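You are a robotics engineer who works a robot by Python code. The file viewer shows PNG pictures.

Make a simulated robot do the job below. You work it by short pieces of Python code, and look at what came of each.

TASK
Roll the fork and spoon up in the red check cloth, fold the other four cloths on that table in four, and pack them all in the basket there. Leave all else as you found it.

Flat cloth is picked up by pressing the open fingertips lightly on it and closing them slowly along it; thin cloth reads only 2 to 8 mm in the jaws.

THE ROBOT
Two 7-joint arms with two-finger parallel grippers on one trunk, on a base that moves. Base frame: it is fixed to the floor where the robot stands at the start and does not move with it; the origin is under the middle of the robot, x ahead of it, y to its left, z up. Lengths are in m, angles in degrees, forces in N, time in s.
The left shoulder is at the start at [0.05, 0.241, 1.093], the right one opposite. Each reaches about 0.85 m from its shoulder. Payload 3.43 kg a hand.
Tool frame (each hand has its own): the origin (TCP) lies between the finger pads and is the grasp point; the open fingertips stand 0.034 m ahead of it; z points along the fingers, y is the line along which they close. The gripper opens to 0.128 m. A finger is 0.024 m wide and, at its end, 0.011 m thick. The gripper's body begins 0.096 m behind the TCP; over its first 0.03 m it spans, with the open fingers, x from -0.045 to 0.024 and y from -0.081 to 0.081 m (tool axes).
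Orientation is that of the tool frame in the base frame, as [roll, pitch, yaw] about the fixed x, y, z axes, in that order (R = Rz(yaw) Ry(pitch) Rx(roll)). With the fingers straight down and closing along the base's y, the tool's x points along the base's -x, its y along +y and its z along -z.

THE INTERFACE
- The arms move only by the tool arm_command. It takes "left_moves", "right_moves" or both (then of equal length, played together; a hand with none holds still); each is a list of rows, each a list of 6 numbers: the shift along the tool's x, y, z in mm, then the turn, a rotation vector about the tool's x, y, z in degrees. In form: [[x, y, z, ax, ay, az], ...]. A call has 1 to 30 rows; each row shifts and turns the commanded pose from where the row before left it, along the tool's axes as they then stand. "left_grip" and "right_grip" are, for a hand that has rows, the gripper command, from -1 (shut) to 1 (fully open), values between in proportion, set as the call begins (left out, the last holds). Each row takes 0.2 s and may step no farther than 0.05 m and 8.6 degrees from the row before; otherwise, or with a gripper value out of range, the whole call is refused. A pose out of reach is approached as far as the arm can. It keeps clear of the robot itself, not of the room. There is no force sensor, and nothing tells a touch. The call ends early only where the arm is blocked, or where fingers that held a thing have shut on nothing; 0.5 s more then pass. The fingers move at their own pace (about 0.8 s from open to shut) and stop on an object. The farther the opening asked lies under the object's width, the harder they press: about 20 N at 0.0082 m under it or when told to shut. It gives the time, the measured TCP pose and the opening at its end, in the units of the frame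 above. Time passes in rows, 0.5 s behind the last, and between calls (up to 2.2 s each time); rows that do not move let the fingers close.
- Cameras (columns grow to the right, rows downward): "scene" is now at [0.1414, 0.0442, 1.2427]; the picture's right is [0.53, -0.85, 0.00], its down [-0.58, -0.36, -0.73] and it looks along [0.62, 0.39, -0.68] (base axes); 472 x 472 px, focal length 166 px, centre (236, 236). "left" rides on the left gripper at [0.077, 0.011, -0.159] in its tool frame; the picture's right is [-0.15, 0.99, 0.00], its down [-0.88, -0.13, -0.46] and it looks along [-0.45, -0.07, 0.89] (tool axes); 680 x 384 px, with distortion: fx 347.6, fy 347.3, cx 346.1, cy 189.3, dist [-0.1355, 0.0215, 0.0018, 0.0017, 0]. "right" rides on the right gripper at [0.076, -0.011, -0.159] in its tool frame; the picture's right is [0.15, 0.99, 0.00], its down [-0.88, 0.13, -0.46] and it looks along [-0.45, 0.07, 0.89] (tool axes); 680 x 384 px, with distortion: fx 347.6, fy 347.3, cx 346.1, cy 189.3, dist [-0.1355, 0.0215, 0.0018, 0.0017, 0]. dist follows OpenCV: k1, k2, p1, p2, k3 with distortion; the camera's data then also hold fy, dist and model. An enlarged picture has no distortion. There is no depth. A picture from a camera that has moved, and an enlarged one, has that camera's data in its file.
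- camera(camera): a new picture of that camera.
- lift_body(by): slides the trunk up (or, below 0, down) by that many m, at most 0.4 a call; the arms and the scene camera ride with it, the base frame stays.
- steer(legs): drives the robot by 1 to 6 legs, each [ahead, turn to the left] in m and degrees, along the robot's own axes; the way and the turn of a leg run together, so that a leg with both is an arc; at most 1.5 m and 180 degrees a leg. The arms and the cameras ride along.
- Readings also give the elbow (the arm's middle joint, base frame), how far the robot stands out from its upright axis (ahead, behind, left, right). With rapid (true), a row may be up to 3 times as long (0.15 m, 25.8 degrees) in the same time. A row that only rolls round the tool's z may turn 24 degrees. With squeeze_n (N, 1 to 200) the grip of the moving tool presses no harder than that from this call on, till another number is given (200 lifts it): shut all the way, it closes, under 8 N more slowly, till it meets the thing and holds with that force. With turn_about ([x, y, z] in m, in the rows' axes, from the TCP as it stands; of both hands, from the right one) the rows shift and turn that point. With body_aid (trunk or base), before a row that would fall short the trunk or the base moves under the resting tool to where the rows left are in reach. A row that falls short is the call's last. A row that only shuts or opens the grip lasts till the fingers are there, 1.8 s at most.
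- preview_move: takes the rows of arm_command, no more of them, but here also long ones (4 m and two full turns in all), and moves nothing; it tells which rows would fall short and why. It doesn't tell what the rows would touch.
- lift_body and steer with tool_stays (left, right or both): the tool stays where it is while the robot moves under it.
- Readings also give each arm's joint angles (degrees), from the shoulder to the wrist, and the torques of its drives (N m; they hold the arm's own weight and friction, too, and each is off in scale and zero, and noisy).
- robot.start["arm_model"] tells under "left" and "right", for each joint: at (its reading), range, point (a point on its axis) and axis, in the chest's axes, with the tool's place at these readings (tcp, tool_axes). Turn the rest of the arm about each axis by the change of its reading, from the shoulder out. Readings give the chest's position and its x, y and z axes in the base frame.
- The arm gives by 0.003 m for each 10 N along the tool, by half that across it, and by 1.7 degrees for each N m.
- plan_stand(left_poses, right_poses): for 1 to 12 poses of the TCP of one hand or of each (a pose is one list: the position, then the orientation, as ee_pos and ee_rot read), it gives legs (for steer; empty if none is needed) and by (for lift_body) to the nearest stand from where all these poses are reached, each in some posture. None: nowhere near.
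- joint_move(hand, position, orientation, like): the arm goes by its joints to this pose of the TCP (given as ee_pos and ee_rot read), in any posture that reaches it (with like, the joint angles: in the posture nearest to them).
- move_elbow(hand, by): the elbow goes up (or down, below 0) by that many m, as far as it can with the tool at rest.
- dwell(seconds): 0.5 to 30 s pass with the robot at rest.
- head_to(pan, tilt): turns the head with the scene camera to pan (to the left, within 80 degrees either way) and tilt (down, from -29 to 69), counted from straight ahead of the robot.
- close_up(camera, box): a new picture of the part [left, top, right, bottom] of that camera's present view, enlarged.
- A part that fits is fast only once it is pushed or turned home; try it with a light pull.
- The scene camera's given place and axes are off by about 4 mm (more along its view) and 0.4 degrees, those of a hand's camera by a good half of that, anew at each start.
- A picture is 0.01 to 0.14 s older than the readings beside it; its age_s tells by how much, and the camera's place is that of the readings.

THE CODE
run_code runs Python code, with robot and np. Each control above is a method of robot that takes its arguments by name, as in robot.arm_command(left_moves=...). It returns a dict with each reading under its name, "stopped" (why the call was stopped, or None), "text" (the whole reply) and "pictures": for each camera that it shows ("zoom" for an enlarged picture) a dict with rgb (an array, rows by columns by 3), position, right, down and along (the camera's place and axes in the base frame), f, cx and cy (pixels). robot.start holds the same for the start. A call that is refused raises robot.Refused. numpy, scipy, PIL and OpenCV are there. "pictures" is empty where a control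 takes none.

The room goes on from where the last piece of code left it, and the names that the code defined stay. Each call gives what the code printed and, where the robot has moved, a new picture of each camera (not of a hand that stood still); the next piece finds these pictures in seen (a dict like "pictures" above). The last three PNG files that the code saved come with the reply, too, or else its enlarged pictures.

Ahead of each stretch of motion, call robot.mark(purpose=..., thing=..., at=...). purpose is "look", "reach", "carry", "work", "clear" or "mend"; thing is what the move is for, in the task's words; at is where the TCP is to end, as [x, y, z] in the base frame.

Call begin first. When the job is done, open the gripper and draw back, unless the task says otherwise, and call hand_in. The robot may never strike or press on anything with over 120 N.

Request:
begin()

```text
The code runs in /workdir/runs/start0.
clock: 0.0
left_ee_pos: [0.3886, 0.4776, 0.9449]
left_ee_rot: [180.0, 0.0, -179.9]
left_grip_width: 0.1281
left_joint angles: [-14.8, 107.2, 17.1, 100.2, 106.7, -88.6, 14.8]
left_joint torques: [8.61, 14.66, 6.9, -1.6, -0.09, -0.06, 0.1]
left_elbow: [0.093, 0.535, 1.182]
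right_ee_pos: [0.3048, 0.0177, 1.0463]
right_ee_rot: [-179.8, 0.1, -180.0]
right_grip_width: 0.1281
right_joint angles: [114.4, 9.9, -77.7, 103.3, -62.5, 99.6, -81.7]
right_joint torques: [11.12, 0.99, 4.35, -3.43, -0.03, -0.03, 0.0]
right_elbow: [0.3289, -0.275, 1.224]
trunk travel left (down, up): [-0.264, 0.137]
robot x, y, heading: [0.0007, 0.0032, -0.0]
stands out: [0.43, 0.28, 0.6, 0.33]
chest position: [-0.0, -0.0, 1.0927]
chest axes: [[1.0, 0.0, 0.0], [0.0, 1.0, 0.0], [0.0, 0.0, 1.0]]
head pan, tilt: [31.8, 42.8]
at 0 s; pictures: scene, right, left
```

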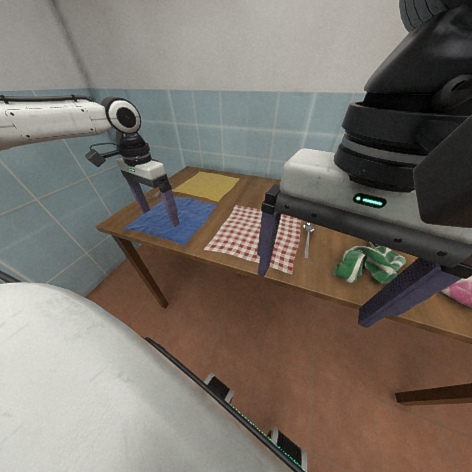

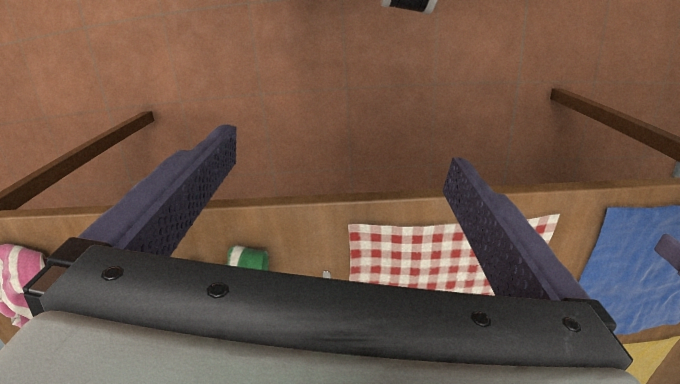

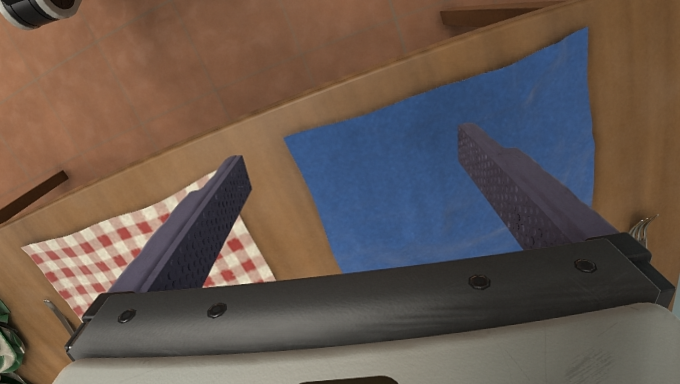

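```python
import json
s=robot.start
for k,v in s.items():
    if k not in('pictures',): print(k, v if k!='text' else '')
for k,p in s['pictures'].items():
    print(k,{a:b for a,b in p.items() if a!='rgb'})
r=robot.close_up(camera='scene',box=[80,140,280,300])
r=robot.close_up(camera='scene',box=[272,170,472,370])
```

```text
stopped None
text 
clock 0.0
left_ee_pos [0.3886, 0.4776, 0.9449]
left_ee_rot [180.0, 0.0, -179.9]
left_grip_width 0.1281
left_joint angles [-14.8, 107.2, 17.1, 100.2, 106.7, -88.6, 14.8]
left_joint torques [8.61, 14.66, 6.9, -1.6, -0.09, -0.06, 0.1]
left_elbow [0.093, 0.535, 1.182]
right_ee_pos [0.3048, 0.0177, 1.0463]
right_ee_rot [-179.8, 0.1, -180.0]
right_grip_width 0.1281
right_joint angles [114.4, 9.9, -77.7, 103.3, -62.5, 99.6, -81.7]
right_joint torques [11.12, 0.99, 4.35, -3.43, -0.03, -0.03, 0.0]
right_elbow [0.3289, -0.275, 1.224]
trunk travel left (down, up) [-0.264, 0.137]
robot x, y, heading [0.0007, 0.0032, -0.0]
stands out [0.43, 0.28, 0.6, 0.33]
chest position [-0.0, -0.0, 1.0927]
chest axes [[1.0, 0.0, 0.0], [0.0, 1.0, 0.0], [0.0, 0.0, 1.0]]
head pan, tilt [31.8, 42.8]
arm_model {'left': {'at': [-14.76, 107.24, 17.11, 100.17, 106.69, -88.64, 14.8], 'range': [[-66.0, 170.0], [-23.0, 147.0], [-147.0, 147.0], [2.0, 144.0], [-164.0, 164.0], [-115.0, 115.0], [-172.0, 172.0]], 'point': [[0.05, 0.1767, 0.0], [0.05, 0.2411, 0.0], [0.057, 0.33, 0.0267], [0.0933, 0.5355, 0.0894], [0.1911, 0.5295, 0.093], [0.3884, 0.4776, 0.0883], [0.3884, 0.4776, 0.0333]], 'axis': [[0.0, -1.0, 0.0], [0.967, 0.0, -0.2548], [-0.0755, -0.9551, -0.2866], [0.0519, 0.2833, -0.9576], [-0.9668, 0.2545, 0.0229], [-0.2545, -0.9671, 0.0001], [-0.0007, 0.0003, 1.0]], 'slides': [False, False, False, False, False, False, False], 'tcp': [0.3886, 0.4776, -0.1477], 'tool_axes':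 [[-1.0, -0.001, -0.0007], [-0.001, 1.0, -0.0003], [0.0007, -0.0003, -1.0]]}, 'right': {'at': [114.44, 9.94, -77.71, 103.27, -62.46, 99.58, -81.71], 'range': [[-66.0, 170.0], [-23.0, 147.0], [-147.0, 147.0], [2.0, 144.0], [-164.0, 164.0], [-115.0, 115.0], [-172.0, 172.0]], 'point': [[0.05, -0.1768, 0.0], [0.05, -0.2412, 0.0], [0.1334, -0.2572, 0.0379], [0.3293, -0.2754, 0.1316], [0.3334, -0.1806, 0.1564], [0.3044, 0.0185, 0.1896], [0.3045, 0.0183, 0.1346]], 'axis': [[0.0, -1.0, 0.0], [0.4138, 0.0, -0.9104], [0.8967, -0.1727, 0.4076], [-0.4378, -0.2096, 0.8743], [-0.142, 0.9764, 0.1629], [-0.9896, -0.1438, -0.0011], [0.0016, -0.0034, -1.0]], 'slides': [False, False, False, False, False, False, False], 'tcp': [0.3048, 0.0177, -0.0464], 'tool_axes': [[-1.0, 0.0004, -0.0016], [0.0004, 1.0, -0.0034], [0.0016, -0.0034, -1.0]]}}
scene {'position': array([0.1414, 0.0442, 1.2427]), 'right': array([ 0.5264, -0.8502,  0.    ]), 'down': array([-0.5774, -0.3575, -0.7341]), 'along': array([ 0.6242,  0.3864, -0.6791]), 'f': 166.2, 'cx': 236.0, 'cy': 236.0, 'age_s': 0.031}
right {'position': array([0.2287, 0.0079, 1.205 ]), 'right': array([-0.1459,  0.9893, -0.0047]), 'down': array([0.8797, 0.1319, 0.4569]), 'along': array([ 0.4527,  0.0625, -0.8895]), 'f': 347.6, 'cx': 346.1, 'cy': 189.3, 'fy': 347.3, 'dist': array([-0.1355,  0.0215,  0.0018,  0.0017,  0.    ]), 'model': 'radial', 'age_s': 0.042}
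left {'position': array([0.312 , 0.4887, 1.1037]), 'right': array([ 1.454e-01,  9.894e-01, -9.000e-04]), 'down': array([ 0.8802, -0.129 ,  0.4567]), 'along': array([ 0.4517, -0.0672, -0.8896]), 'f': 347.6, 'cx': 346.1, 'cy': 189.3, 'fy': 347.3, 'dist': array([-0.1355,  0.0215,  0.0018,  0.0017,  0.    ]), 'model': 'radial', 'age_s': 0.044}
at 0 s; pictures: 002_zoom.png, 003_zoom.png
```

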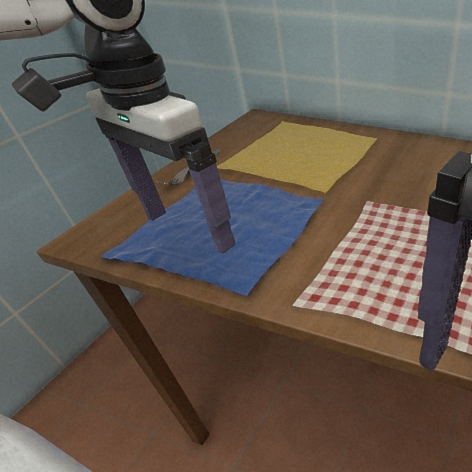

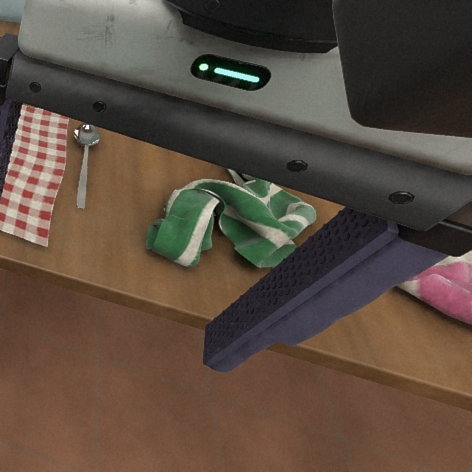

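```python
import cv2, numpy as np
from PIL import Image
from scipy.spatial.transform import Rotation as Rot
np.set_printoptions(precision=4,suppress=True)
def ray(p,u,v):
    if 'dist' in p and p.get('dist') is not None and np.any(p['dist']):
        K=np.array([[p['f'],0,p['cx']],[0,p.get('fy',p['f']),p['cy']],[0,0,1]])
        x,y=cv2.undistortPointsIter(np.array([[[u,v]]],float),K,np.array(p['dist']),None,None,(3,50,1e-9))[0,0]
    else:
        x=(u-p['cx'])/p['f'];y=(v-p['cy'])/p.get('fy',p['f'])
    d=x*np.array(p['right'])+y*np.array(p['down'])+np.array(p['along'])
    return np.array(p['position']),d/np.linalg.norm(d)
def onz(p,u,v,z):
    o,d=ray(p,u,v); return o+d*(z-o[2])/d[2]
def tri(*obs):
    A=np.zeros((3,3));b=np.zeros(3);R=[]
    for p,u,v in obs:
        o,d=ray(p,u,v);M=np.eye(3)-np.outer(d,d);A+=M;b+=M@o;R.append((o,M))
    X=np.linalg.solve(A,b)
    return X,[round(float(np.linalg.norm(M@(X-o))),4) for o,M in R]
def proj(p,X):
    X=np.atleast_2d(np.array(X,float))-np.array(p['position'])
    z=X@np.array(p['along']);x=X@np.array(p['right'])/z;y=X@np.array(p['down'])/z
    if 'dist' in p and p.get('dist') is not None:
        k1,k2,p1,p2,k3=p['dist'];r2=x*x+y*y;g=1+k1*r2+k2*r2**2+k3*r2**3
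        x,y=x*g+2*p1*x*y+p2*(r2+2*x*x),y*g+p1*(r2+2*y*y)+2*p2*x*y
    return np.stack([p['cx']+p['f']*x,p['cy']+p.get('fy',p['f'])*y],-1),z
S0=robot.start['pictures']
z1=robot.close_up(camera='scene',box=[80,140,280,300])['pictures']['zoom']
print({a:b for a,b in z1.items() if a!='rgb'},z1['rgb'].shape)
print(tri((z1,248,295),(S0['left'],284,137)))
print(tri((z1,102,257),(S0['left'],588,28)))
print(tri((z1,293,305),(S0['right'],560,213)))
print(tri((z1,248,295),(S0['left'],284,137),(S0['right'],608,207)))
print(tri((S0['left'],22,247),(S0['right'],349,224),(S0['scene'],292.5,274)))
```

```text
{'position': array([0.1414, 0.0442, 1.2427]), 'right': array([ 0.5264, -0.8502,  0.    ]), 'down': array([-0.5774, -0.3575, -0.7341]), 'along': array([ 0.6242,  0.3864, -0.6791]), 'f': 392.3, 'cx': 368.2, 'cy': 273.8, 'age_s': 0.031} (472, 472, 3)
(array([0.4003, 0.4201, 0.8122]), [0.0003, 0.0003])
(array([0.3361, 0.6846, 0.8173]), [0.0037, 0.0037])
(array([0.4476, 0.378 , 0.7641]), [0.0041, 0.0041])
(array([0.4036, 0.4189, 0.805 ]), [0.0058, 0.0009, 0.0055])
(array([0.4876, 0.0503, 0.8017]), [0.0016, 0.0024, 0.0033])
at 0 s; pictures: 004_zoom.png
```

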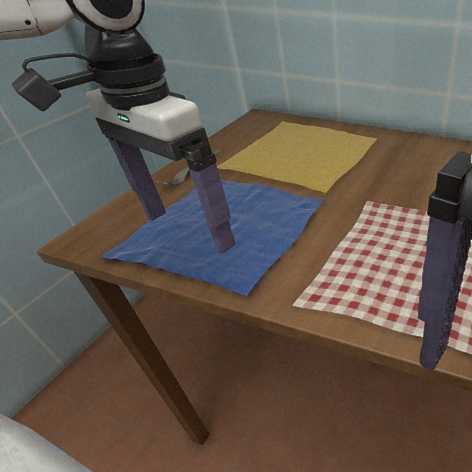

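```python
robot.mark(purpose='look',thing='the table, cloths and basket',at=[0.3048,0.0177,1.0463])
r=robot.head_to(pan=-30,tilt=42)
print(r['text'])
```

```text
clock: 1.7
left_ee_pos: [0.3885, 0.4776, 0.9449]
left_ee_rot: [180.0, 0.0, -179.9]
left_grip_width: 0.1281
left_joint angles: [-14.8, 107.2, 17.1, 100.2, 106.7, -88.6, 14.8]
left_joint torques: [8.52, 14.68, 6.92, -1.63, -0.11, -0.08, 0.09]
left_elbow: [0.093, 0.535, 1.182]
right_ee_pos: [0.3048, 0.0177, 1.0463]
right_ee_rot: [-179.8, 0.1, -180.0]
right_grip_width: 0.1281
right_joint angles: [114.4, 9.9, -77.7, 103.3, -62.5, 99.6, -81.7]
right_joint torques: [11.1, 0.83, 4.41, -3.13, -0.02, -0.03, -0.02]
right_elbow: [0.3289, -0.275, 1.224]
trunk travel left (down, up): [-0.264, 0.137]
robot x, y, heading: [0.0007, 0.0032, -0.0]
stands out: [0.43, 0.28, 0.6, 0.33]
chest position: [-0.0, -0.0, 1.0927]
chest axes: [[1.0, 0.0, 0.0], [0.0, 1.0, 0.0], [0.0, 0.0, 1.0]]
head pan, tilt: [-29.9, 41.9]
at 2 s; pictures: scene
```

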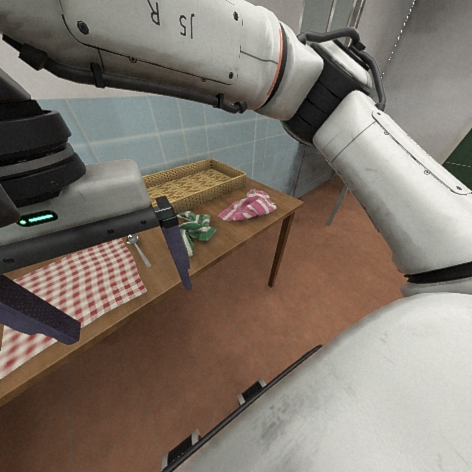

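```python
S1=seen['scene']
z2=robot.close_up(camera='scene',box=[120,130,310,320])['pictures']['zoom']
for n,(u,v) in dict(tcorner=(303,202),basket1=(246,193),pink=(246,207),green=(195,230),spoon=(140,252)).items():
    print(n,onz(S1,u,v,0.805))
for n,(u,v) in dict(tc_nl=(38,252),tc_fl=(251,109),yel1=(217,166),yel2=(283,122),yel3=(378,138),yel4=(326,192),blue3=(324,199),fork=(175,180),chk=(367,202),chk2=(293,305)).items():
    print(n,onz(z1,u,v,0.807))
```

```text
tcorner [ 0.6214 -0.7123  0.805 ]
basket1 [ 0.8483 -0.5115  0.805 ]
pink [ 0.7266 -0.4341  0.805 ]
green [ 0.6828 -0.1577  0.805 ]
spoon [0.6633 0.054  0.805 ]
tc_nl [0.2869 0.81   0.807 ]
tc_fl [0.9753 0.9734 0.807 ]
yel1 [0.6707 0.7856 0.807 ]
yel2 [0.9502 0.8266 0.807 ]
yel3 [0.9997 0.5454 0.807 ]
yel4 [0.7112 0.5017 0.807 ]
blue3 [0.6869 0.489  0.807 ]
fork [0.5766 0.8147 0.807 ]
chk [0.7239 0.4077 0.807 ]
chk2 [0.4234 0.352  0.807 ]
at 2 s; pictures: 007_zoom.png
```

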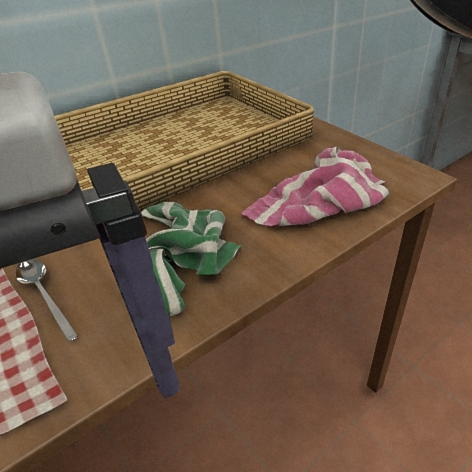

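```python
print(onz(S0['right'],410,12,0.1),onz(S0['left'],60,20,0.1),onz(S1,250,385,0.1),onz(S1,180,440,0.1))
zl=robot.close_up(camera='left',box=[560,170,680,290])['pictures']['zoom']
print(robot.plan_stand(left_poses=[[0.58,0.80,0.85,180,0,-167]],right_poses=[[0.62,0.03,0.85,180,0,-167],[0.75,0.1,0.85,180,0,-167]]))
```

```text
[0.185  0.1847 0.1   ] [ 0.1463 -0.3359  0.1   ] [ 0.2146 -0.1665  0.1   ] [0.2167 0.1967 0.1   ]
{'stopped': None, 'text': 'legs: [[0.0, 45.0], [0.3182, 0.0], [0.0, -45.0]]\nby: 0.0', 'legs': [[0.0, 45.0], [0.3182, 0.0], [0.0, -45.0]], 'by': 0.0, 'pictures': {}}
at 2 s; pictures: scene, 008_zoom.png
```

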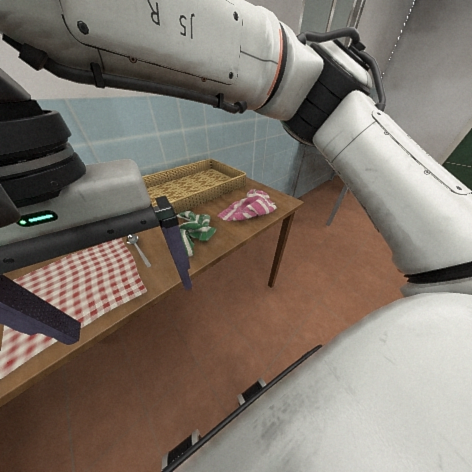

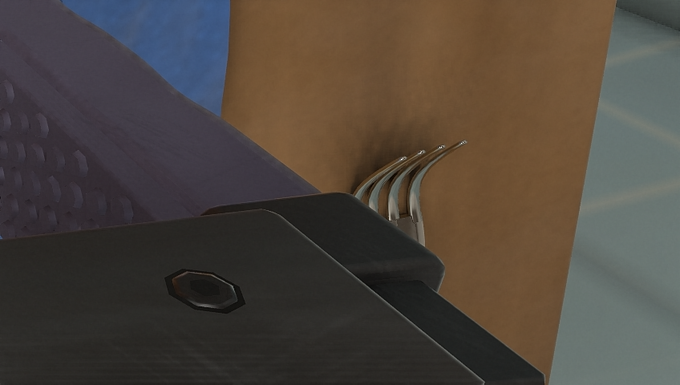

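```python
from scipy.spatial.transform import Slerp
ST=dict(robot.start)
def upd(r):
    global ST
    for k,v in r.items():
        if k not in('pictures','text'): ST[k]=v
    return r
def cur(h):
    return np.array(ST[h+'_ee_pos'],float),Rot.from_euler('xyz',ST[h+'_ee_rot'],degrees=True)
def Rdown(yaw=0,pitch=0,roll=0):
    # fingers down; yaw about base z (0: camera toward the robot, closing along y); pitch>0 tips the fingers toward the yaw direction; roll>0 tips fingers to the left of it
    return Rot.from_euler('z',yaw,degrees=True)*Rot.from_euler('y',-pitch,degrees=True)*Rot.from_euler('x',roll,degrees=True)*Rot.from_euler('xyz',[180,0,180],degrees=True)
def p6(p,R): return [float(x) for x in p]+[float(x) for x in R.as_euler('xyz',degrees=True)]
def nseg(a,b,step,astep):
    return max(1,int(np.ceil(np.linalg.norm(b[0]-a[0])/step-1e-6)),int(np.ceil(np.degrees((a[1].inv()*b[1]).magnitude())/astep-1e-6)))
def lerp(a,b,n):
    rv=(a[1].inv()*b[1]).as_rotvec()
    return [(a[0]+(b[0]-a[0])*i/n,a[1]*Rot.from_rotvec(rv*i/n)) for i in range(1,n+1)]
def torows(p0,ps):
    rows=[];a=p0
    for b in ps:
        d=a[1].inv().apply(b[0]-a[0])*1000;rv=np.degrees((a[1].inv()*b[1]).as_rotvec())
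        rows.append([round(float(x),3) for x in (*d,*rv)]);a=b
    return rows
def plan(L=None,R=None,step=0.045,astep=8.0):
    W={h:[(np.array(p,float),q) for p,q in w] for h,w in(('left',L),('right',R)) if w}
    n=max(len(w) for w in W.values());out={h:[] for h in W};last={h:cur(h) for h in W}
    steps=step if hasattr(step,'__len__') else [step]*n
    for i in range(n):
        tg={h:W[h][min(i,len(W[h])-1)] for h in W}
        m=max(nseg(last[h],tg[h],steps[i],astep) for h in W)
        for h in W: out[h]+=lerp(last[h],tg[h],m);last[h]=tg[h]
    return {h:torows(cur(h),out[h]) for h in W}
def brief(r=None):
    print('t',ST['clock'],'stop',ST.get('stopped'),'| L',ST['left_ee_pos'],ST['left_ee_rot'],ST['left_grip_width'],'| R',ST['right_ee_pos'],ST['right_ee_rot'],ST['right_grip_width'])
def go(L=None,R=None,lg=None,rg=None,step=0.045,astep=8.0,quiet=False,**kw):
    rows=plan(L,R,step,astep);n=len(next(iter(rows.values())))
    for i in range(0,n,30):
        a={h+'_moves':rows[h][i:i+30] for h in rows}
        if lg is not None:a['left_grip']=lg
        if rg is not None:a['right_grip']=rg
        r=upd(robot.arm_command(**a,**kw))
        if r['stopped']: print('STOPPED',r['stopped']);break
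    if not quiet: brief()
    return r
def prev(L=None,R=None,step=0.15,astep=25):
    rows=plan(L,R,step,astep)
    r=robot.preview_move(**{h+'_moves':rows[h] for h in rows});print(r['text']);return r
def G(w): return float(np.clip(w/0.128*2-1,-1,1))
prev(R=[([0.30,-0.30,1.0],Rdown(0))])
robot.mark(purpose='look',thing='the table (right hand out of the head camera view)',at=[0.30,-0.30,1.0])
r=go(R=[([0.30,-0.30,1.0],Rdown(0))])
r=upd(robot.head_to(pan=5,tilt=42));print(r['text'])
```

```text
every row is in reach
t 3.8 stop None | L [0.3886, 0.4777, 0.9449] [-179.9, 0.1, -179.9] 0.1281 | R [0.3, -0.3001, 1.0002] [179.9, -0.1, -179.9] 0.1281
clock: 5.2
left_ee_pos: [0.3885, 0.4776, 0.9449]
left_ee_rot: [180.0, 0.0, -179.9]
left_grip_width: 0.1281
left_joint angles: [-14.7, 107.3, 17.1, 100.1, 106.7, -88.7, 14.8]
left_joint torques: [8.63, 14.24, 6.93, -1.59, -0.1, -0.07, 0.1]
left_elbow: [0.093, 0.535, 1.182]
right_ee_pos: [0.2999, -0.2999, 1.0003]
right_ee_rot: [-179.9, -0.1, -180.0]
right_grip_width: 0.1281
right_joint angles: [102.0, 73.7, -70.2, 129.9, -66.1, 111.3, -118.7]
right_joint torques: [6.97, -2.51, 3.19, -2.59, -0.02, -0.01, -0.01]
right_elbow: [0.151, -0.533, 1.12]
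trunk travel left (down, up): [-0.264, 0.137]
robot x, y, heading: [0.0007, 0.0032, -0.0]
stands out: [0.43, 0.28, 0.6, 0.6]
chest position: [0.0, -0.0, 1.092]
chest axes: [[1.0, 0.0, 0.0], [0.0, 1.0, 0.0], [0.0, 0.0, 1.0]]
head pan, tilt: [5.0, 42.0]
at 5 s; pictures: scene, right
```

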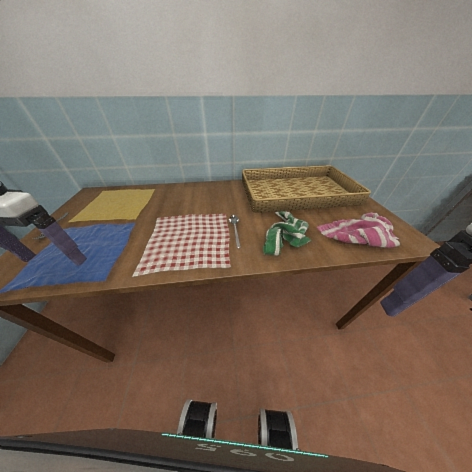

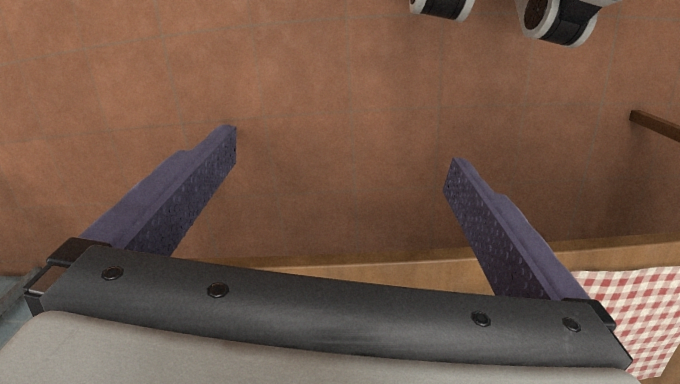

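```python
S2=seen['scene']
def zoom(cam,box): return robot.close_up(camera=cam,box=[int(b) for b in box])['pictures']['zoom']
za=zoom('scene',[0,160,150,310]); zb=zoom('scene',[125,175,255,305]); zc=zoom('scene',[235,130,435,330])
```

```text
at 5 s; pictures: 015_zoom.png, 016_zoom.png, 017_zoom.png
```

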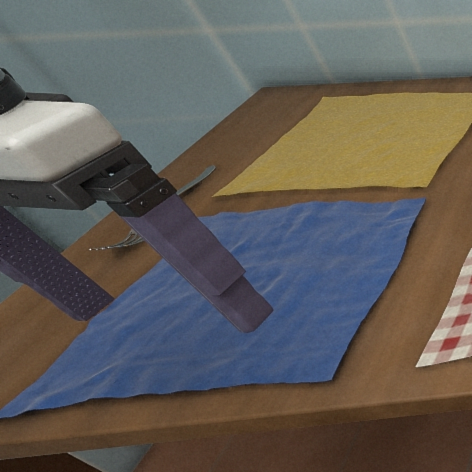

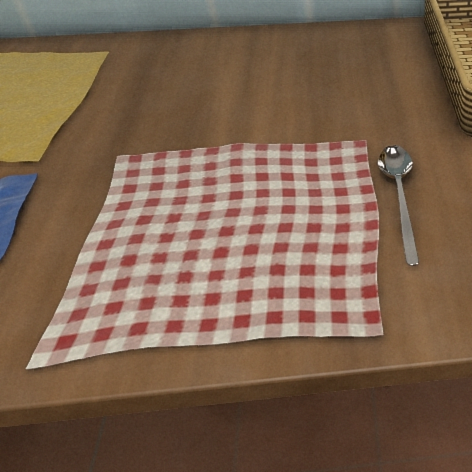

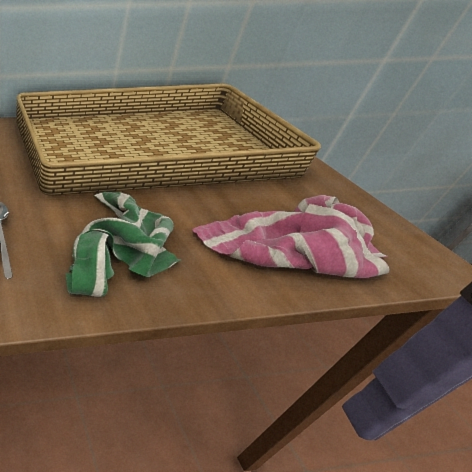

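```python
ZT=0.803
SR2=seen['right'] if 'right' in seen else None
print(tri((zb,383,336),(S0['right'],349,224),(S0['left'],22,247)))
print(tri((zb,25,369),(S0['right'],560,213)))
print(tri((za,332,380),(S0['left'],284,137),(S0['right'],608,207)))
print(tri((za,89,250),(zl,467,141)))
print(tri((zb,413,265),(S0['left'],45,299),(S0['right'],326,270)))
E=[onz(S0['right'],u,v,ZT) for u,v in[(10,210),(300,196),(600,182)]]+[onz(zb,u,v,ZT) for u,v in[(5,409),(465,360)]]+[onz(zc,u,v,ZT) for u,v in[(5,342),(400,303)]]
E=np.array(E);print(E)
c=np.polyfit(E[:,1],E[:,0],1);print(c,np.degrees(np.arctan(-c[0])))
TH=np.degrees(np.arctan(-c[0]))
def setT(th,o):
    global TH,TO,EW,EU
    TH=th;TO=np.array(o,float);EW=np.array([np.cos(np.radians(th)),np.sin(np.radians(th)),0]);EU=np.array([-EW[1],EW[0],0])
setT(TH,[c[1],0,0])
def T(w,u,h=0): return TO+w*EW+u*EU+np.array([0,0,ZT+h])
def toT(X):
    X=np.array(X,float)-TO; return np.stack([X@EW,X@EU,X[...,2]-ZT],-1)
def ortho(p,w0,w1,u0,u1,ppm=1000,h=0,name=None,grid=0.05,marks=None):
    W=int((u1-u0)*ppm);H=int((w1-w0)*ppm)
    uu,ww=np.meshgrid(u1-(np.arange(W)+.5)/ppm,w1-(np.arange(H)+.5)/ppm)
    X=TO+ww[...,None]*EW+uu[...,None]*EU+np.array([0,0,ZT+h])
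    out=np.zeros((H,W,3),np.uint8)
    for q in (p if isinstance(p,list) else [p]):
        uv,z=proj(q,X.reshape(-1,3));uv=uv.reshape(H,W,2).astype(np.float32);z=z.reshape(H,W)
        Xc=X-np.array(q['position']);rr=np.linalg.norm(Xc,axis=-1)/np.maximum(z,1e-6)
        im=cv2.remap(np.ascontiguousarray(q['rgb']),uv[...,0]-0.5,uv[...,1]-0.5,cv2.INTER_CUBIC)
        hh,wd=q['rgb'].shape[:2]
        ok=(z>0)&(uv[...,0]>=0)&(uv[...,0]<wd)&(uv[...,1]>=0)&(uv[...,1]<hh)
        if 'dist' in q: ok&=rr<1.8
        out[ok]=im[ok]
    if grid:
        ov=out.copy()
        for u in np.arange(np.ceil(u0/grid),np.floor(u1/grid)+1)*grid:
            x=int((u1-u)*ppm);cv2.line(ov,(x,0),(x,H),(255,255,255),1)
        for w in np.arange(np.ceil(w0/grid),np.floor(w1/grid)+1)*grid:
            y=int((w1-w)*ppm);cv2.line(ov,(0,y),(W,y),(255,255,255),1)
        out=cv2.addWeighted(out,0.75,ov,0.25,0)
        for u in np.arange(np.ceil(u0/grid),np.floor(u1/grid)+1)*grid:
            cv2.putText(out,'%.2f'%u,(int((u1-u)*ppm)-16,H-4),0,0.4,(0,255,255),1)
        for w in np.arange(np.ceil(w0/grid),np.floor(w1/grid)+1)*grid:
            cv2.putText(out,'%.2f'%w,(2,int((w1-w)*ppm)+4),0,0.4,(0,255,255),1)
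    for m in (marks or []): cv2.drawMarker(out,(int((u1-m[1])*ppm),int((w1-m[0])*ppm)),(255,0,255),0,12,1)
    if name: Image.fromarray(out).save(name)
    return out
ortho([S2,za,zb,zc],-0.1,0.8,-0.85,0.95,ppm=700,name='map.png',grid=0.1);
```

```text
(array([0.4865, 0.0514, 0.8019]), [0.0034, 0.0034, 0.0008])
(array([0.4526, 0.3893, 0.7532]), [0.0055, 0.0055])
(array([0.4031, 0.4187, 0.8053]), [0.0059, 0.0005, 0.0058])
(array([0.5134, 0.7671, 0.8463]), [0.0004, 0.0004])
(array([0.5737, 0.0303, 0.8025]), [0.0051, 0.0019, 0.0043])
[[ 0.5471 -0.4846  0.803 ]
 [ 0.4521 -0.0225  0.803 ]
 [ 0.3696  0.3804  0.803 ]
 [ 0.3875  0.3518  0.803 ]
 [ 0.4676 -0.0193  0.803 ]
 [ 0.4604  0.0307  0.803 ]
 [ 0.5781 -0.5384  0.803 ]]
[-0.2095  0.457 ] 11.834267006347538
at 5 s; pictures: map.png
```

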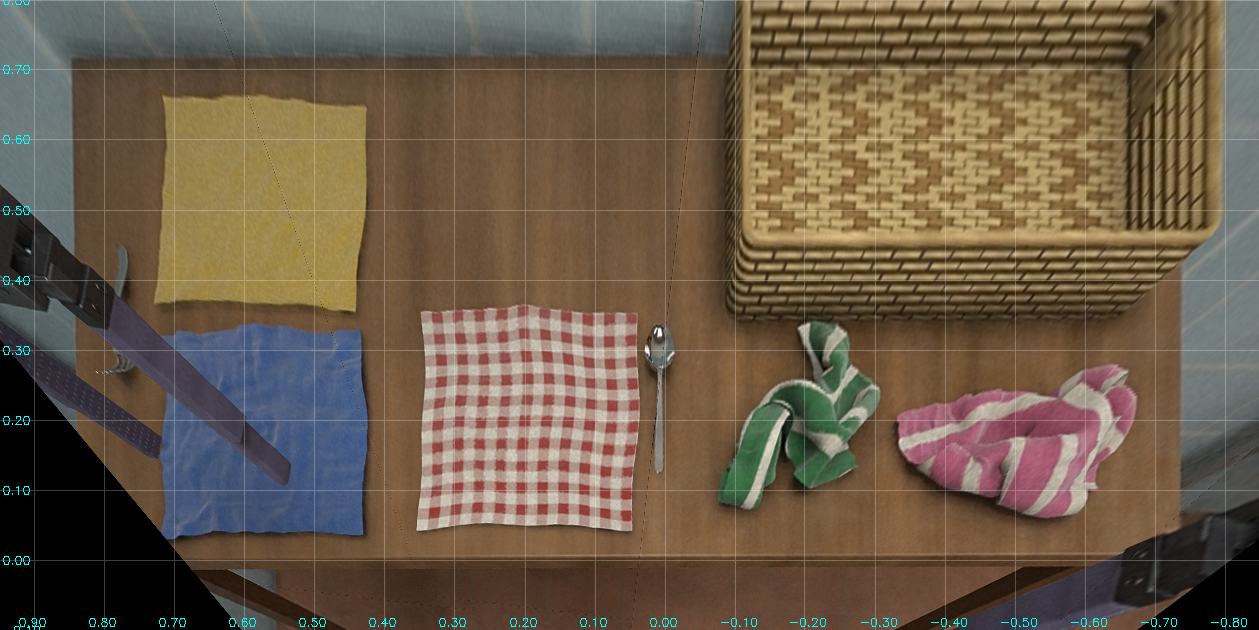

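```python
for uv in [(15,418),(70,365),(130,308)]: print('wall floor',toT(onz(z1,*uv,0)))
print('leg L',toT(onz(z1,203,443,0)),toT(onz(S2,112,361,0)),'leg R',toT(onz(S2,339,329,0)))
print('robot',toT([0.0007,0.0032,0]))
b0=onz(zc,303,174,ZT);print('basket bottom corner',toT(b0))
for h in(0.06,0.07,0.08,0.09): print(h,[toT(onz(zc,u,v,ZT+h))[:2] for u,v in[(45,163),(318,147),(18,94),(226,85)]])
print(toT(onz(zc,42,193,ZT)))
zs=zoom('scene',[205,195,265,255])
zf=zoom('scene',[15,195,85,265])
```

```text
wall floor [-0.1052  1.4326 -0.803 ]
wall floor [ 0.1135  1.4402 -0.803 ]
wall floor [ 0.4152  1.4472 -0.803 ]
leg L [ 0.0387  0.7897 -0.803 ] [ 0.0372  0.7904 -0.803 ] leg R [ 0.0416 -0.6865 -0.803 ]
robot [-0.446   0.0967 -0.803 ]
basket bottom corner [ 0.3575 -0.6572  0.    ]
0.06 [array([ 0.3651, -0.0924]), array([ 0.3627, -0.6611]), array([ 0.7245, -0.0936]), array([ 0.7223, -0.6668])]
0.07 [array([ 0.3477, -0.0881]), array([ 0.3454, -0.6419]), array([ 0.6977, -0.0893]), array([ 0.6956, -0.6475])]
0.08 [array([ 0.3304, -0.0839]), array([ 0.3281, -0.6227]), array([ 0.6709, -0.085 ]), array([ 0.6688, -0.6281])]
0.09 [array([ 0.313 , -0.0796]), array([ 0.3109, -0.6035]), array([ 0.644 , -0.0807]), array([ 0.6421, -0.6088])]
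[ 0.3524 -0.0881  0.    ]
at 5 s; pictures: 018_zoom.png, 019_zoom.png
```

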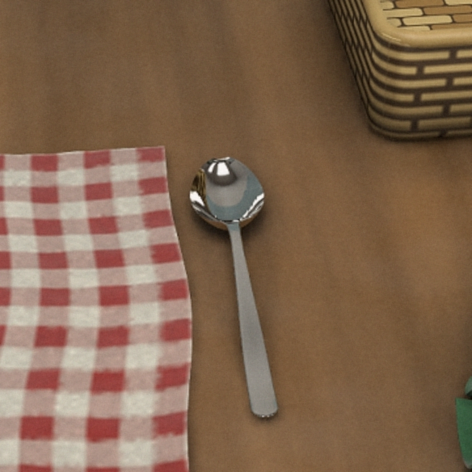

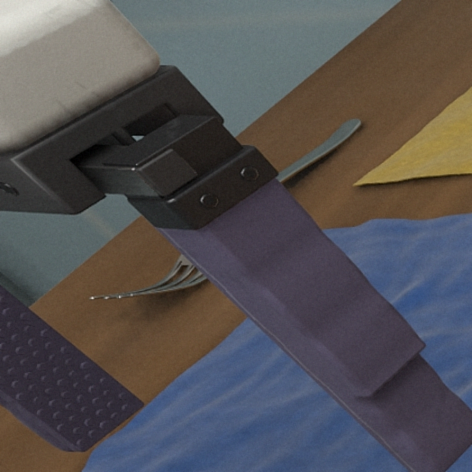

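```python
from scipy.optimize import least_squares
def base(): 
    b=ST['robot x, y, heading'];return np.array(b,float)
def sim(b,legs):
    x,y,t=b[0],b[1],np.radians(b[2]);tr=[]
    for s,a in legs:
        a=np.radians(a)
        for i in range(40):
            t+=a/80;x+=s/40*np.cos(t);y+=s/40*np.sin(t);t+=a/80;tr.append((x,y,np.degrees(t)))
    return np.array(tr)
def scurve(w,u):
    tg=T(w,u);b=base()
    def f(v):
        e=sim(b,[[v[0],v[1]],[v[0],TH-b[2]-v[1]]])[-1];return [e[0]-tg[0],e[1]-tg[1]]
    v=least_squares(f,[0.1,30]).x
    return [[float(v[0]),float(v[1])],[float(v[0]),float(TH-b[2]-v[1])]]
legs=scurve(-0.26,0.21);print(legs)
robot.mark(purpose='reach',thing='the fork and spoon (stand before the red check cloth)',at=[float(x) for x in T(0.04,-0.09,0.2)])
r=upd(robot.steer(legs=legs));print(r['text'])
print(toT([*base()[:2],0]),base()[2]-TH)
```

```text
[[0.11713466110581178, 80.37990142362614], [0.11713466110581178, -68.54563441727859]]
clock: 12.2
left_ee_pos: [0.4268, 0.7004, 0.9448]
left_ee_rot: [180.0, 0.0, -167.0]
left_grip_width: 0.1281
left_joint angles: [-14.7, 107.3, 17.1, 100.2, 106.7, -88.7, 14.9]
left_joint torques: [8.96, 14.56, 7.1, -1.86, -0.04, -0.14, 0.07]
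left_elbow: [0.126, 0.691, 1.182]
right_ee_pos: [0.5144, -0.0764, 0.9997]
right_ee_rot: [-179.9, -0.1, -167.1]
right_grip_width: 0.1281
right_joint angles: [101.8, 73.7, -70.1, 130.0, -66.2, 111.2, -118.6]
right_joint torques: [6.77, -3.03, 3.34, -2.66, -0.01, 0.0, -0.04]
right_elbow: [0.422, -0.338, 1.12]
trunk travel left (down, up): [-0.263, 0.138]
robot x, y, heading: [0.153, 0.1484, 13.0]
stands out: [0.43, 0.28, 0.6, 0.6]
chest position: [0.1551, 0.1484, 1.092]
chest axes: [[0.9746, 0.2238, -0.0001], [-0.2238, 0.9746, 0.0001], [0.0002, -0.0001, 1.0]]
head pan, tilt: [5.0, 42.0]
[-0.2671  0.2076 -0.803 ] 1.1657329936524619
at 12 s; pictures: scene, right, left
```

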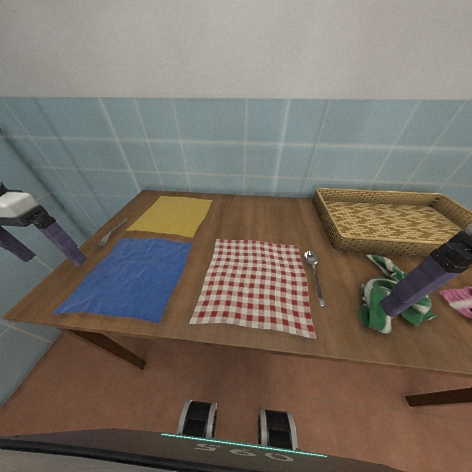

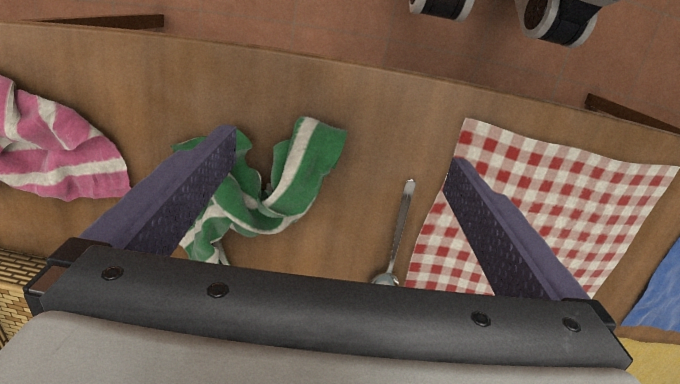

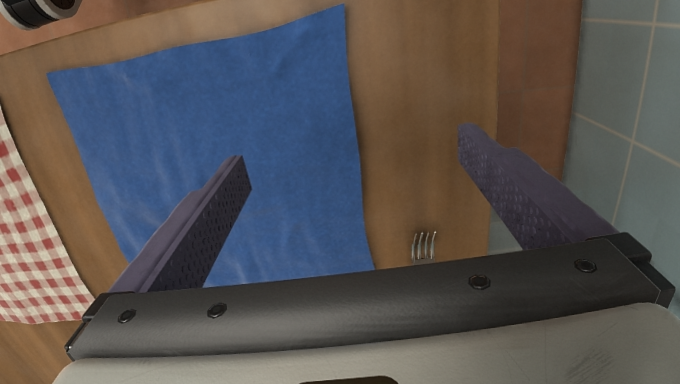

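```python
S3=dict(seen)
zs3=zoom('scene',[280,235,360,315]); zf3=zoom('scene',[80,200,150,270])
a=ortho([S3['scene']],-0.02,0.4,-0.3,0.4,ppm=1200); b=ortho([S3['right']],-0.02,0.4,-0.3,0.4,ppm=1200)
Image.fromarray(np.hstack([a,b])).save('cmp.png')
Image.fromarray(np.hstack([zs3['rgb'],zf3['rgb']])).save('zz.png')
```

```text
at 12 s; pictures: cmp.png, zz.png
```

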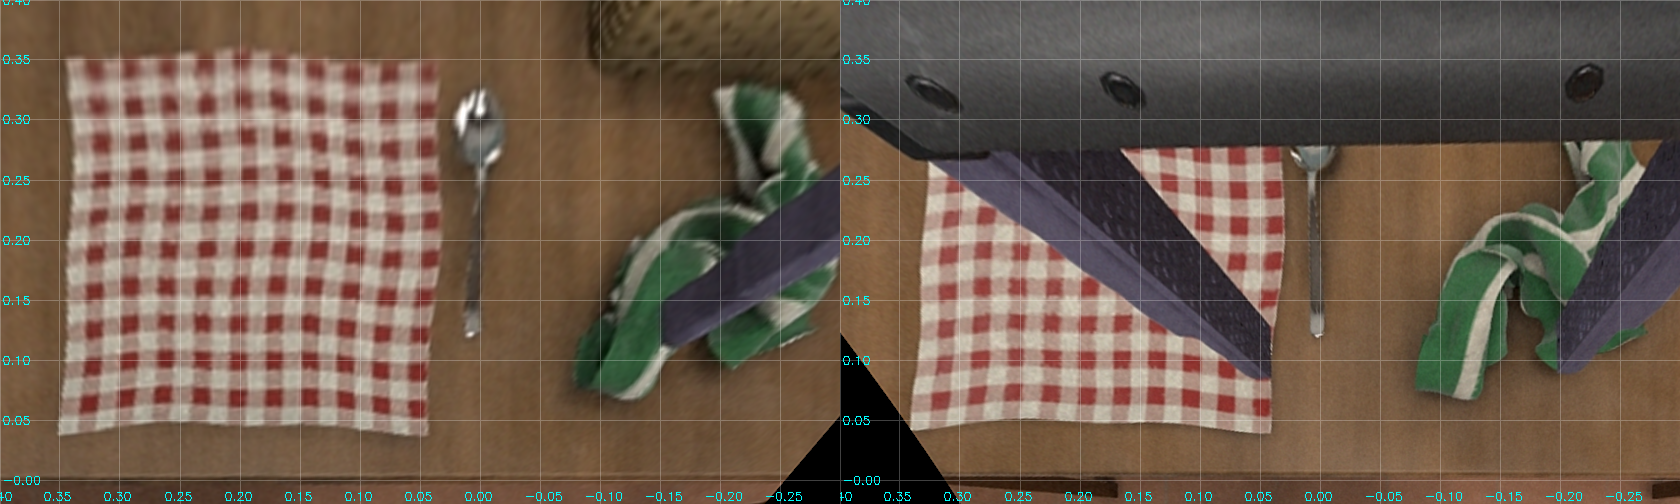

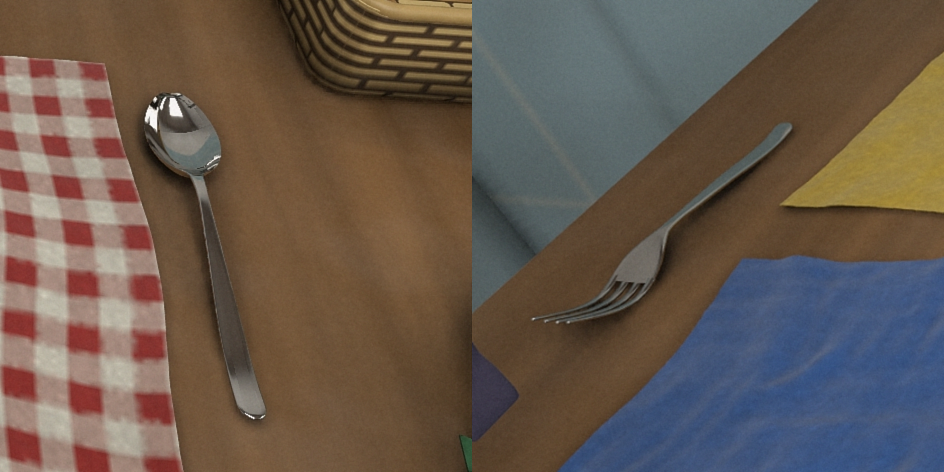

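```python
zc3=zoom('scene',[180,225,330,375]); zb3=zoom('scene',[45,190,215,360])
def sub(p,u,v,w=4):
    g=cv2.cvtColor(np.ascontiguousarray(p['rgb']),cv2.COLOR_RGB2LAB).astype(np.float32)
    return u,v
def crop(p,u,v,r=12,s=8):
    im=np.pad(p['rgb'],((r,r),(r,r),(0,0)));u=int(round(u));v=int(round(v))
    c=cv2.resize(im[v:v+2*r,u:u+2*r],None,fx=s,fy=s,interpolation=cv2.INTER_CUBIC);cv2.drawMarker(c,(r*s,r*s),(0,255,0),0,10,1);return c
def pz(p,w,u): return tuple(np.round(proj(p,T(w,u))[0][0]))
OBS={'BNR':[('left',S0['left'],284,137),('left',S3['left'],47,73),('right',S0['right'],608,207),('scene',z1,248,295),('scene',za,332,380),('scene',zb3,320,362)],
'BNL':[('left',S0['left'],588,28),('left',S3['left'],344,4),('scene',z1,102,257),('scene',zb3,20,339)],
'CNR':[('right',S0['right'],349,224),('left',S0['left'],22,247),('right',S3['right'],465,117),('scene',zb,383,336),('scene',zc3,428,359)],
'CNL':[('right',S0['right'],560,213),('right',S3['right'],678,166),('scene',zb,25,369),('scene',z1,293,305),('scene',zc3,31,309)],
'SP':[('right',S3['right'],411,179),('scene',zs3,253,420),('scene',zs,265,419),('right',S0['right'],326,270),('left',S0['left'],45,299)]}
rows=[]
for k,o in OBS.items():
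    cs=[crop(p,u,v) for _,p,u,v in o];cs+=[np.zeros_like(cs[0])]*(6-len(cs));rows.append(np.hstack(cs))
Image.fromarray(np.vstack(rows)).save('crops.png')
```

```text
at 12 s; pictures: crops.png
```

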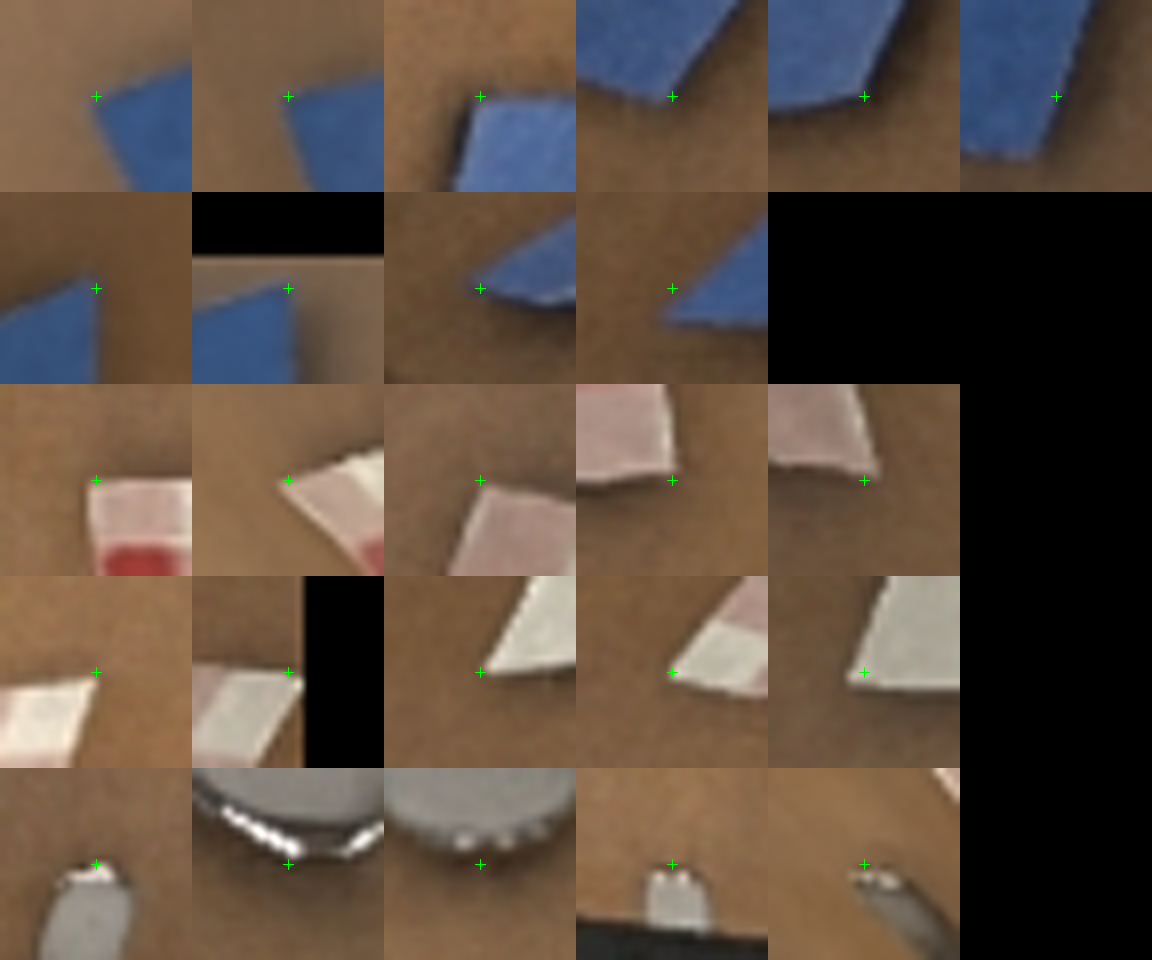

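```python
dd={'BNR':[(-.7,.3),(-.6,.7),(-.2,.3),(-.5,.8),(-.3,0),(-2.7,7.7)],'BNL':[(0,-1.5),(0,-.8),(-2,0),(-1.5,4.2)],'CNR':[(-1.1,.3),(-1.3,.5),(0,.5),(.5,-1),(2,-.3)],'CNL':[(.3,.6),(2.2,.7),(0,.2),(-.5,.8),(-2.2,1.3)],'SP':[(-.3,0),(0,-1),(0,-1.5),(0,.8),(-.3,.8)]}
OB=[(k,c,p,u+d[0],v+d[1]) for k in OBS for (c,p,u,v),d in zip(OBS[k],dd[k])]
def corr(p,e):
    q=dict(p);M=np.stack([p['right'],p['down'],p['along']],1)
    q['position']=np.array(p['position'])+M@e[:3];M2=M@Rot.from_rotvec(e[3:]).as_matrix()
    q['right'],q['down'],q['along']=M2.T;return q
cams=['scene','left','right'];names=list(OBS)
sg={'scene':np.array([.004,.004,.006,.007,.007,.007]),'left':np.array([.0023,.0023,.003,.004,.004,.004])};sg['right']=sg['left']
def res(x):
    e={c:x[6*i:6*i+6] for i,c in enumerate(cams)};P={k:x[18+3*i:21+3*i] for i,k in enumerate(names)};out=[]
    for k,c,p,u,v in OB:
        o,d=ray(corr(p,e[c]),u,v);out+=list(np.cross(P[k]-o,d)/0.0012)
    for c in cams: out+=list(e[c]/sg[c])
    return out
x0=np.concatenate([np.zeros(18)]+[tri(*[(p,u,v) for kk,c,p,u,v in OB if kk==k])[0] for k in names])
so=least_squares(res,x0);print(so.cost,len(OB));x=so.x
for i,c in enumerate(cams):print(c,x[6*i:6*i+3]*1000,np.degrees(x[6*i+3:6*i+6]))
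for i,k in enumerate(names):print(k,x[18+3*i:21+3*i],toT(x[18+3*i:21+3*i]))
CE={c:x[6*i:6*i+6] for i,c in enumerate(cams)}
```

```text
3.523429704842813 25
scene [2.4776 1.0446 7.2253] [-0.2942  0.3113  0.0414]
left [-0.978   0.1485 -0.7938] [ 0.0035 -0.0535  0.0165]
right [ 1.2323 -0.1537 -1.0367] [ 0.0381  0.1173 -0.0622]
BNR [0.4035 0.4157 0.8041] [0.0328 0.4178 0.0011]
BNL [0.3389 0.69   0.8055] [0.0259 0.6995 0.0025]
CNR [0.485  0.0486 0.8037] [0.0373 0.0418 0.0007]
CNL [0.425  0.3457 0.8024] [ 0.0396  0.345  -0.0006]
SP [0.5728 0.0284 0.8023] [ 0.1191  0.004  -0.0007]
at 12 s; pictures: none, as the robot has not moved
```

```python
ZT=0.8005
def C(p,c): return corr(p,CE[c])
def zoom(cam,box): return C(robot.close_up(camera=cam,box=[int(b) for b in box])['pictures']['zoom'],cam)
def pic(cam): return C(robot.camera(camera=cam)['pictures'][cam],cam)
def t3(*o):
    X,e=tri(*o);return toT(X),e
a,b=C(zs,'scene'),C(zs3,'scene')
print('spoon neck',t3((a,235,226),(b,198,178),(C(S3['right'],'right'),391,269)),'tip',t3((a,222,157),(b,167,93)))
f0,f3=C(zf,'scene'),C(zf3,'scene')
print('fork end',t3((f0,358,120),(f3,317,123)),toT(onz(f3,317,123,ZT+.002)))
print('tine',t3((f0,90,298),(f3,60,320),(C(zl,'left'),467,141),(C(S3['left'],'left'),437,231)))
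print('tineR',t3((f3,95,323),(C(zl,'left'),406,157),(C(S3['left'],'left'),416,232)))
for h in(0.005,0.01,0.015): print('fork neck',h,toT(onz(f3,196,228,ZT+h)))
def RT(yaw=0,pitch=0,roll=0): return Rdown(TH+yaw,pitch,roll)
def tip(w,u,h,R): # TCP for fingertips at table coords
    return (T(w,u,h)-R.apply([0,0,0.034]),R)
for pt in(15,22,30):
    prev(L=[tip(0.33,0.762,0.003,RT(0,pt))],R=[tip(0.23,0.003,0.003,RT(0,0))])
```

```text
spoon neck (array([0.2387, 0.0052, 0.0199]), [0.0015, 0.0024, 0.0027]) tip (array([0.3131, 0.0029, 0.0106]), [0.0011, 0.0011])
fork end (array([ 0.4421,  0.7574, -0.0031]), [0.0003, 0.0003]) [0.4357 0.7515 0.002 ]
tine (array([0.2419, 0.7652, 0.0165]), [0.0008, 0.0003, 0.0003, 0.0007])
tineR (array([0.2399, 0.7441, 0.0177]), [0.0005, 0.0005, 0.0011])
fork neck 0.005 [0.3277 0.7576 0.005 ]
fork neck 0.01 [0.3227 0.7513 0.01  ]
fork neck 0.015 [0.3177 0.745  0.015 ]
every row is in reach
every row is in reach
every row is in reach
at 12 s; pictures: scene
```

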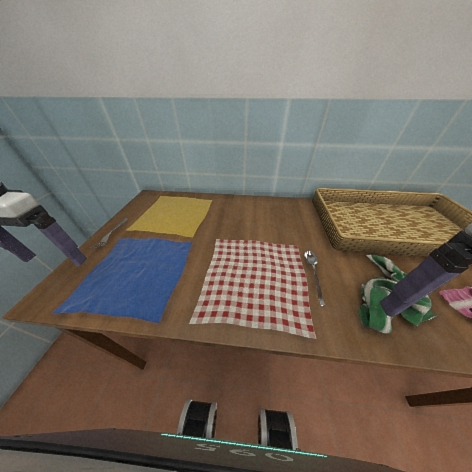

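```python
def mark(p,t,at): robot.mark(purpose=p,thing=t,at=[float(x) for x in (at[0] if isinstance(at,tuple) else at)])
RL=RT(0,15);RR=RT(0,0)
Lp=tip(0.335,0.754,0.05,RL);Rp=tip(0.222,0.004,0.05,RR)
mark('reach','the fork and spoon',Rp)
r=go(L=[Lp],R=[Rp],lg=G(0.036),rg=G(0.028))
print(ST['left_joint angles'],ST['right_joint angles'],ST['chest position'])
```

```text
t 14.2 stop None | L [0.6216, 0.8048, 0.8835] [-179.9, 15.0, -168.1] 0.0363 | R [0.6738, 0.0491, 0.8849] [-180.0, -0.1, -168.2] 0.0276
[-66.1, 131.7, 38.3, 48.4, 128.1, -62.8, -13.3] [88.6, 43.3, -82.9, 96.6, -90.3, 96.3, -125.7] [0.155, 0.1484, 1.0921]
at 14 s; pictures: scene, right, left
```

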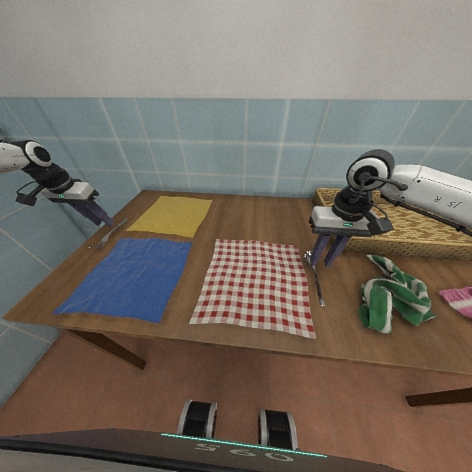

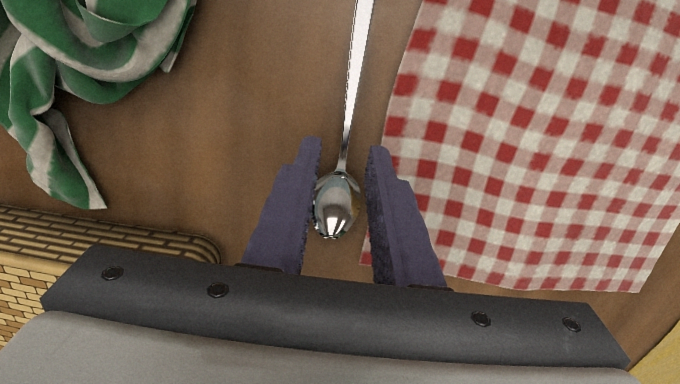

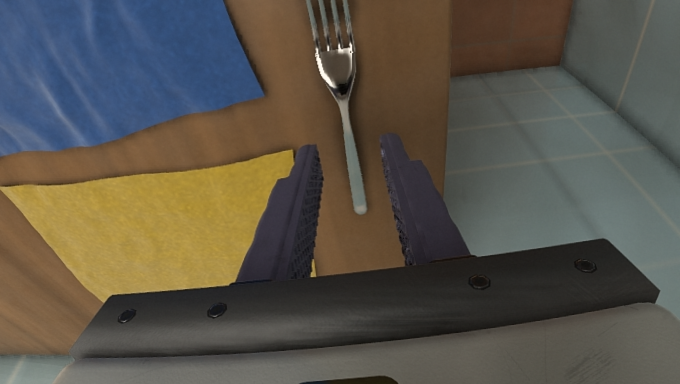

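```python
def SS(): return {k:C(v,k) for k,v in seen.items() if k in CE}
s=SS();S4=s
print('fork neck',t3((s['left'],343,100),(f3,196,228)),'end',t3((s['left'],361,214),(f3,317,123)))
print('spoon neck',t3((s['right'],342,170),(b,198,178),(a,235,226)),'tip',t3((s['right'],332,239),(b,167,93)))
print(toT(onz(s['right'],355,70,ZT+0.007)),toT(onz(s['right'],383,140,ZT+0.002)))
prev(L=[tip(0.340,0.754,0.005,RL)],R=[tip(0.222,0.004,0.003,RR)],step=0.02)
```

```text
fork neck (array([0.3216, 0.7533, 0.0078]), [0.0026, 0.0026]) end (array([0.4371, 0.7531, 0.0006]), [0.0002, 0.0002])
spoon neck (array([0.2444, 0.0045, 0.0168]), [0.0019, 0.0006, 0.0014]) tip (array([0.306 , 0.0069, 0.0164]), [0.0, 0.0])
[0.1766 0.0048 0.007 ] [0.2236 0.0332 0.002 ]
every row is in reach
at 14 s; pictures: scene
```

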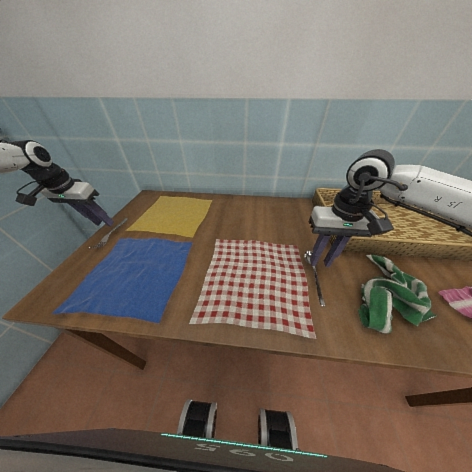

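```python
Z6=[[0,0,0,0,0,0]]
def grip(lg=None,rg=None,n=1,**kw):
    a={}
    if lg is not None:a.update(left_moves=Z6*n,left_grip=lg)
    if rg is not None:a.update(right_moves=Z6*n,right_grip=rg)
    r=upd(robot.arm_command(**a,**kw));brief();return r
def tips(h):
    p,R=cur(h);return toT(p+R.apply([0,0,0.034]))
Lp=tip(0.343,0.7535,0.0045,RL);Rp=tip(0.220,0.0045,0.003,RR)
mark('reach','the fork and spoon',Rp)
r=go(L=[Lp],R=[Rp],step=0.02)
print(tips('left'),tips('right'))
r=grip(-1,-1)
```

```text
t 15.4 stop None | L [0.6286, 0.8049, 0.8404] [179.7, 15.4, -168.3] 0.0365 | R [0.6717, 0.0496, 0.8368] [-180.0, -0.1, -168.2] 0.0276
[0.342  0.7528 0.0071] [0.2202 0.0045 0.0023]
t 16.5 stop None | L [0.6283, 0.8048, 0.8405] [179.6, 15.6, -168.3] 0.0 | R [0.6715, 0.0494, 0.8369] [-180.0, -0.1, -168.2] 0.0059
at 17 s; pictures: scene, right, left
```

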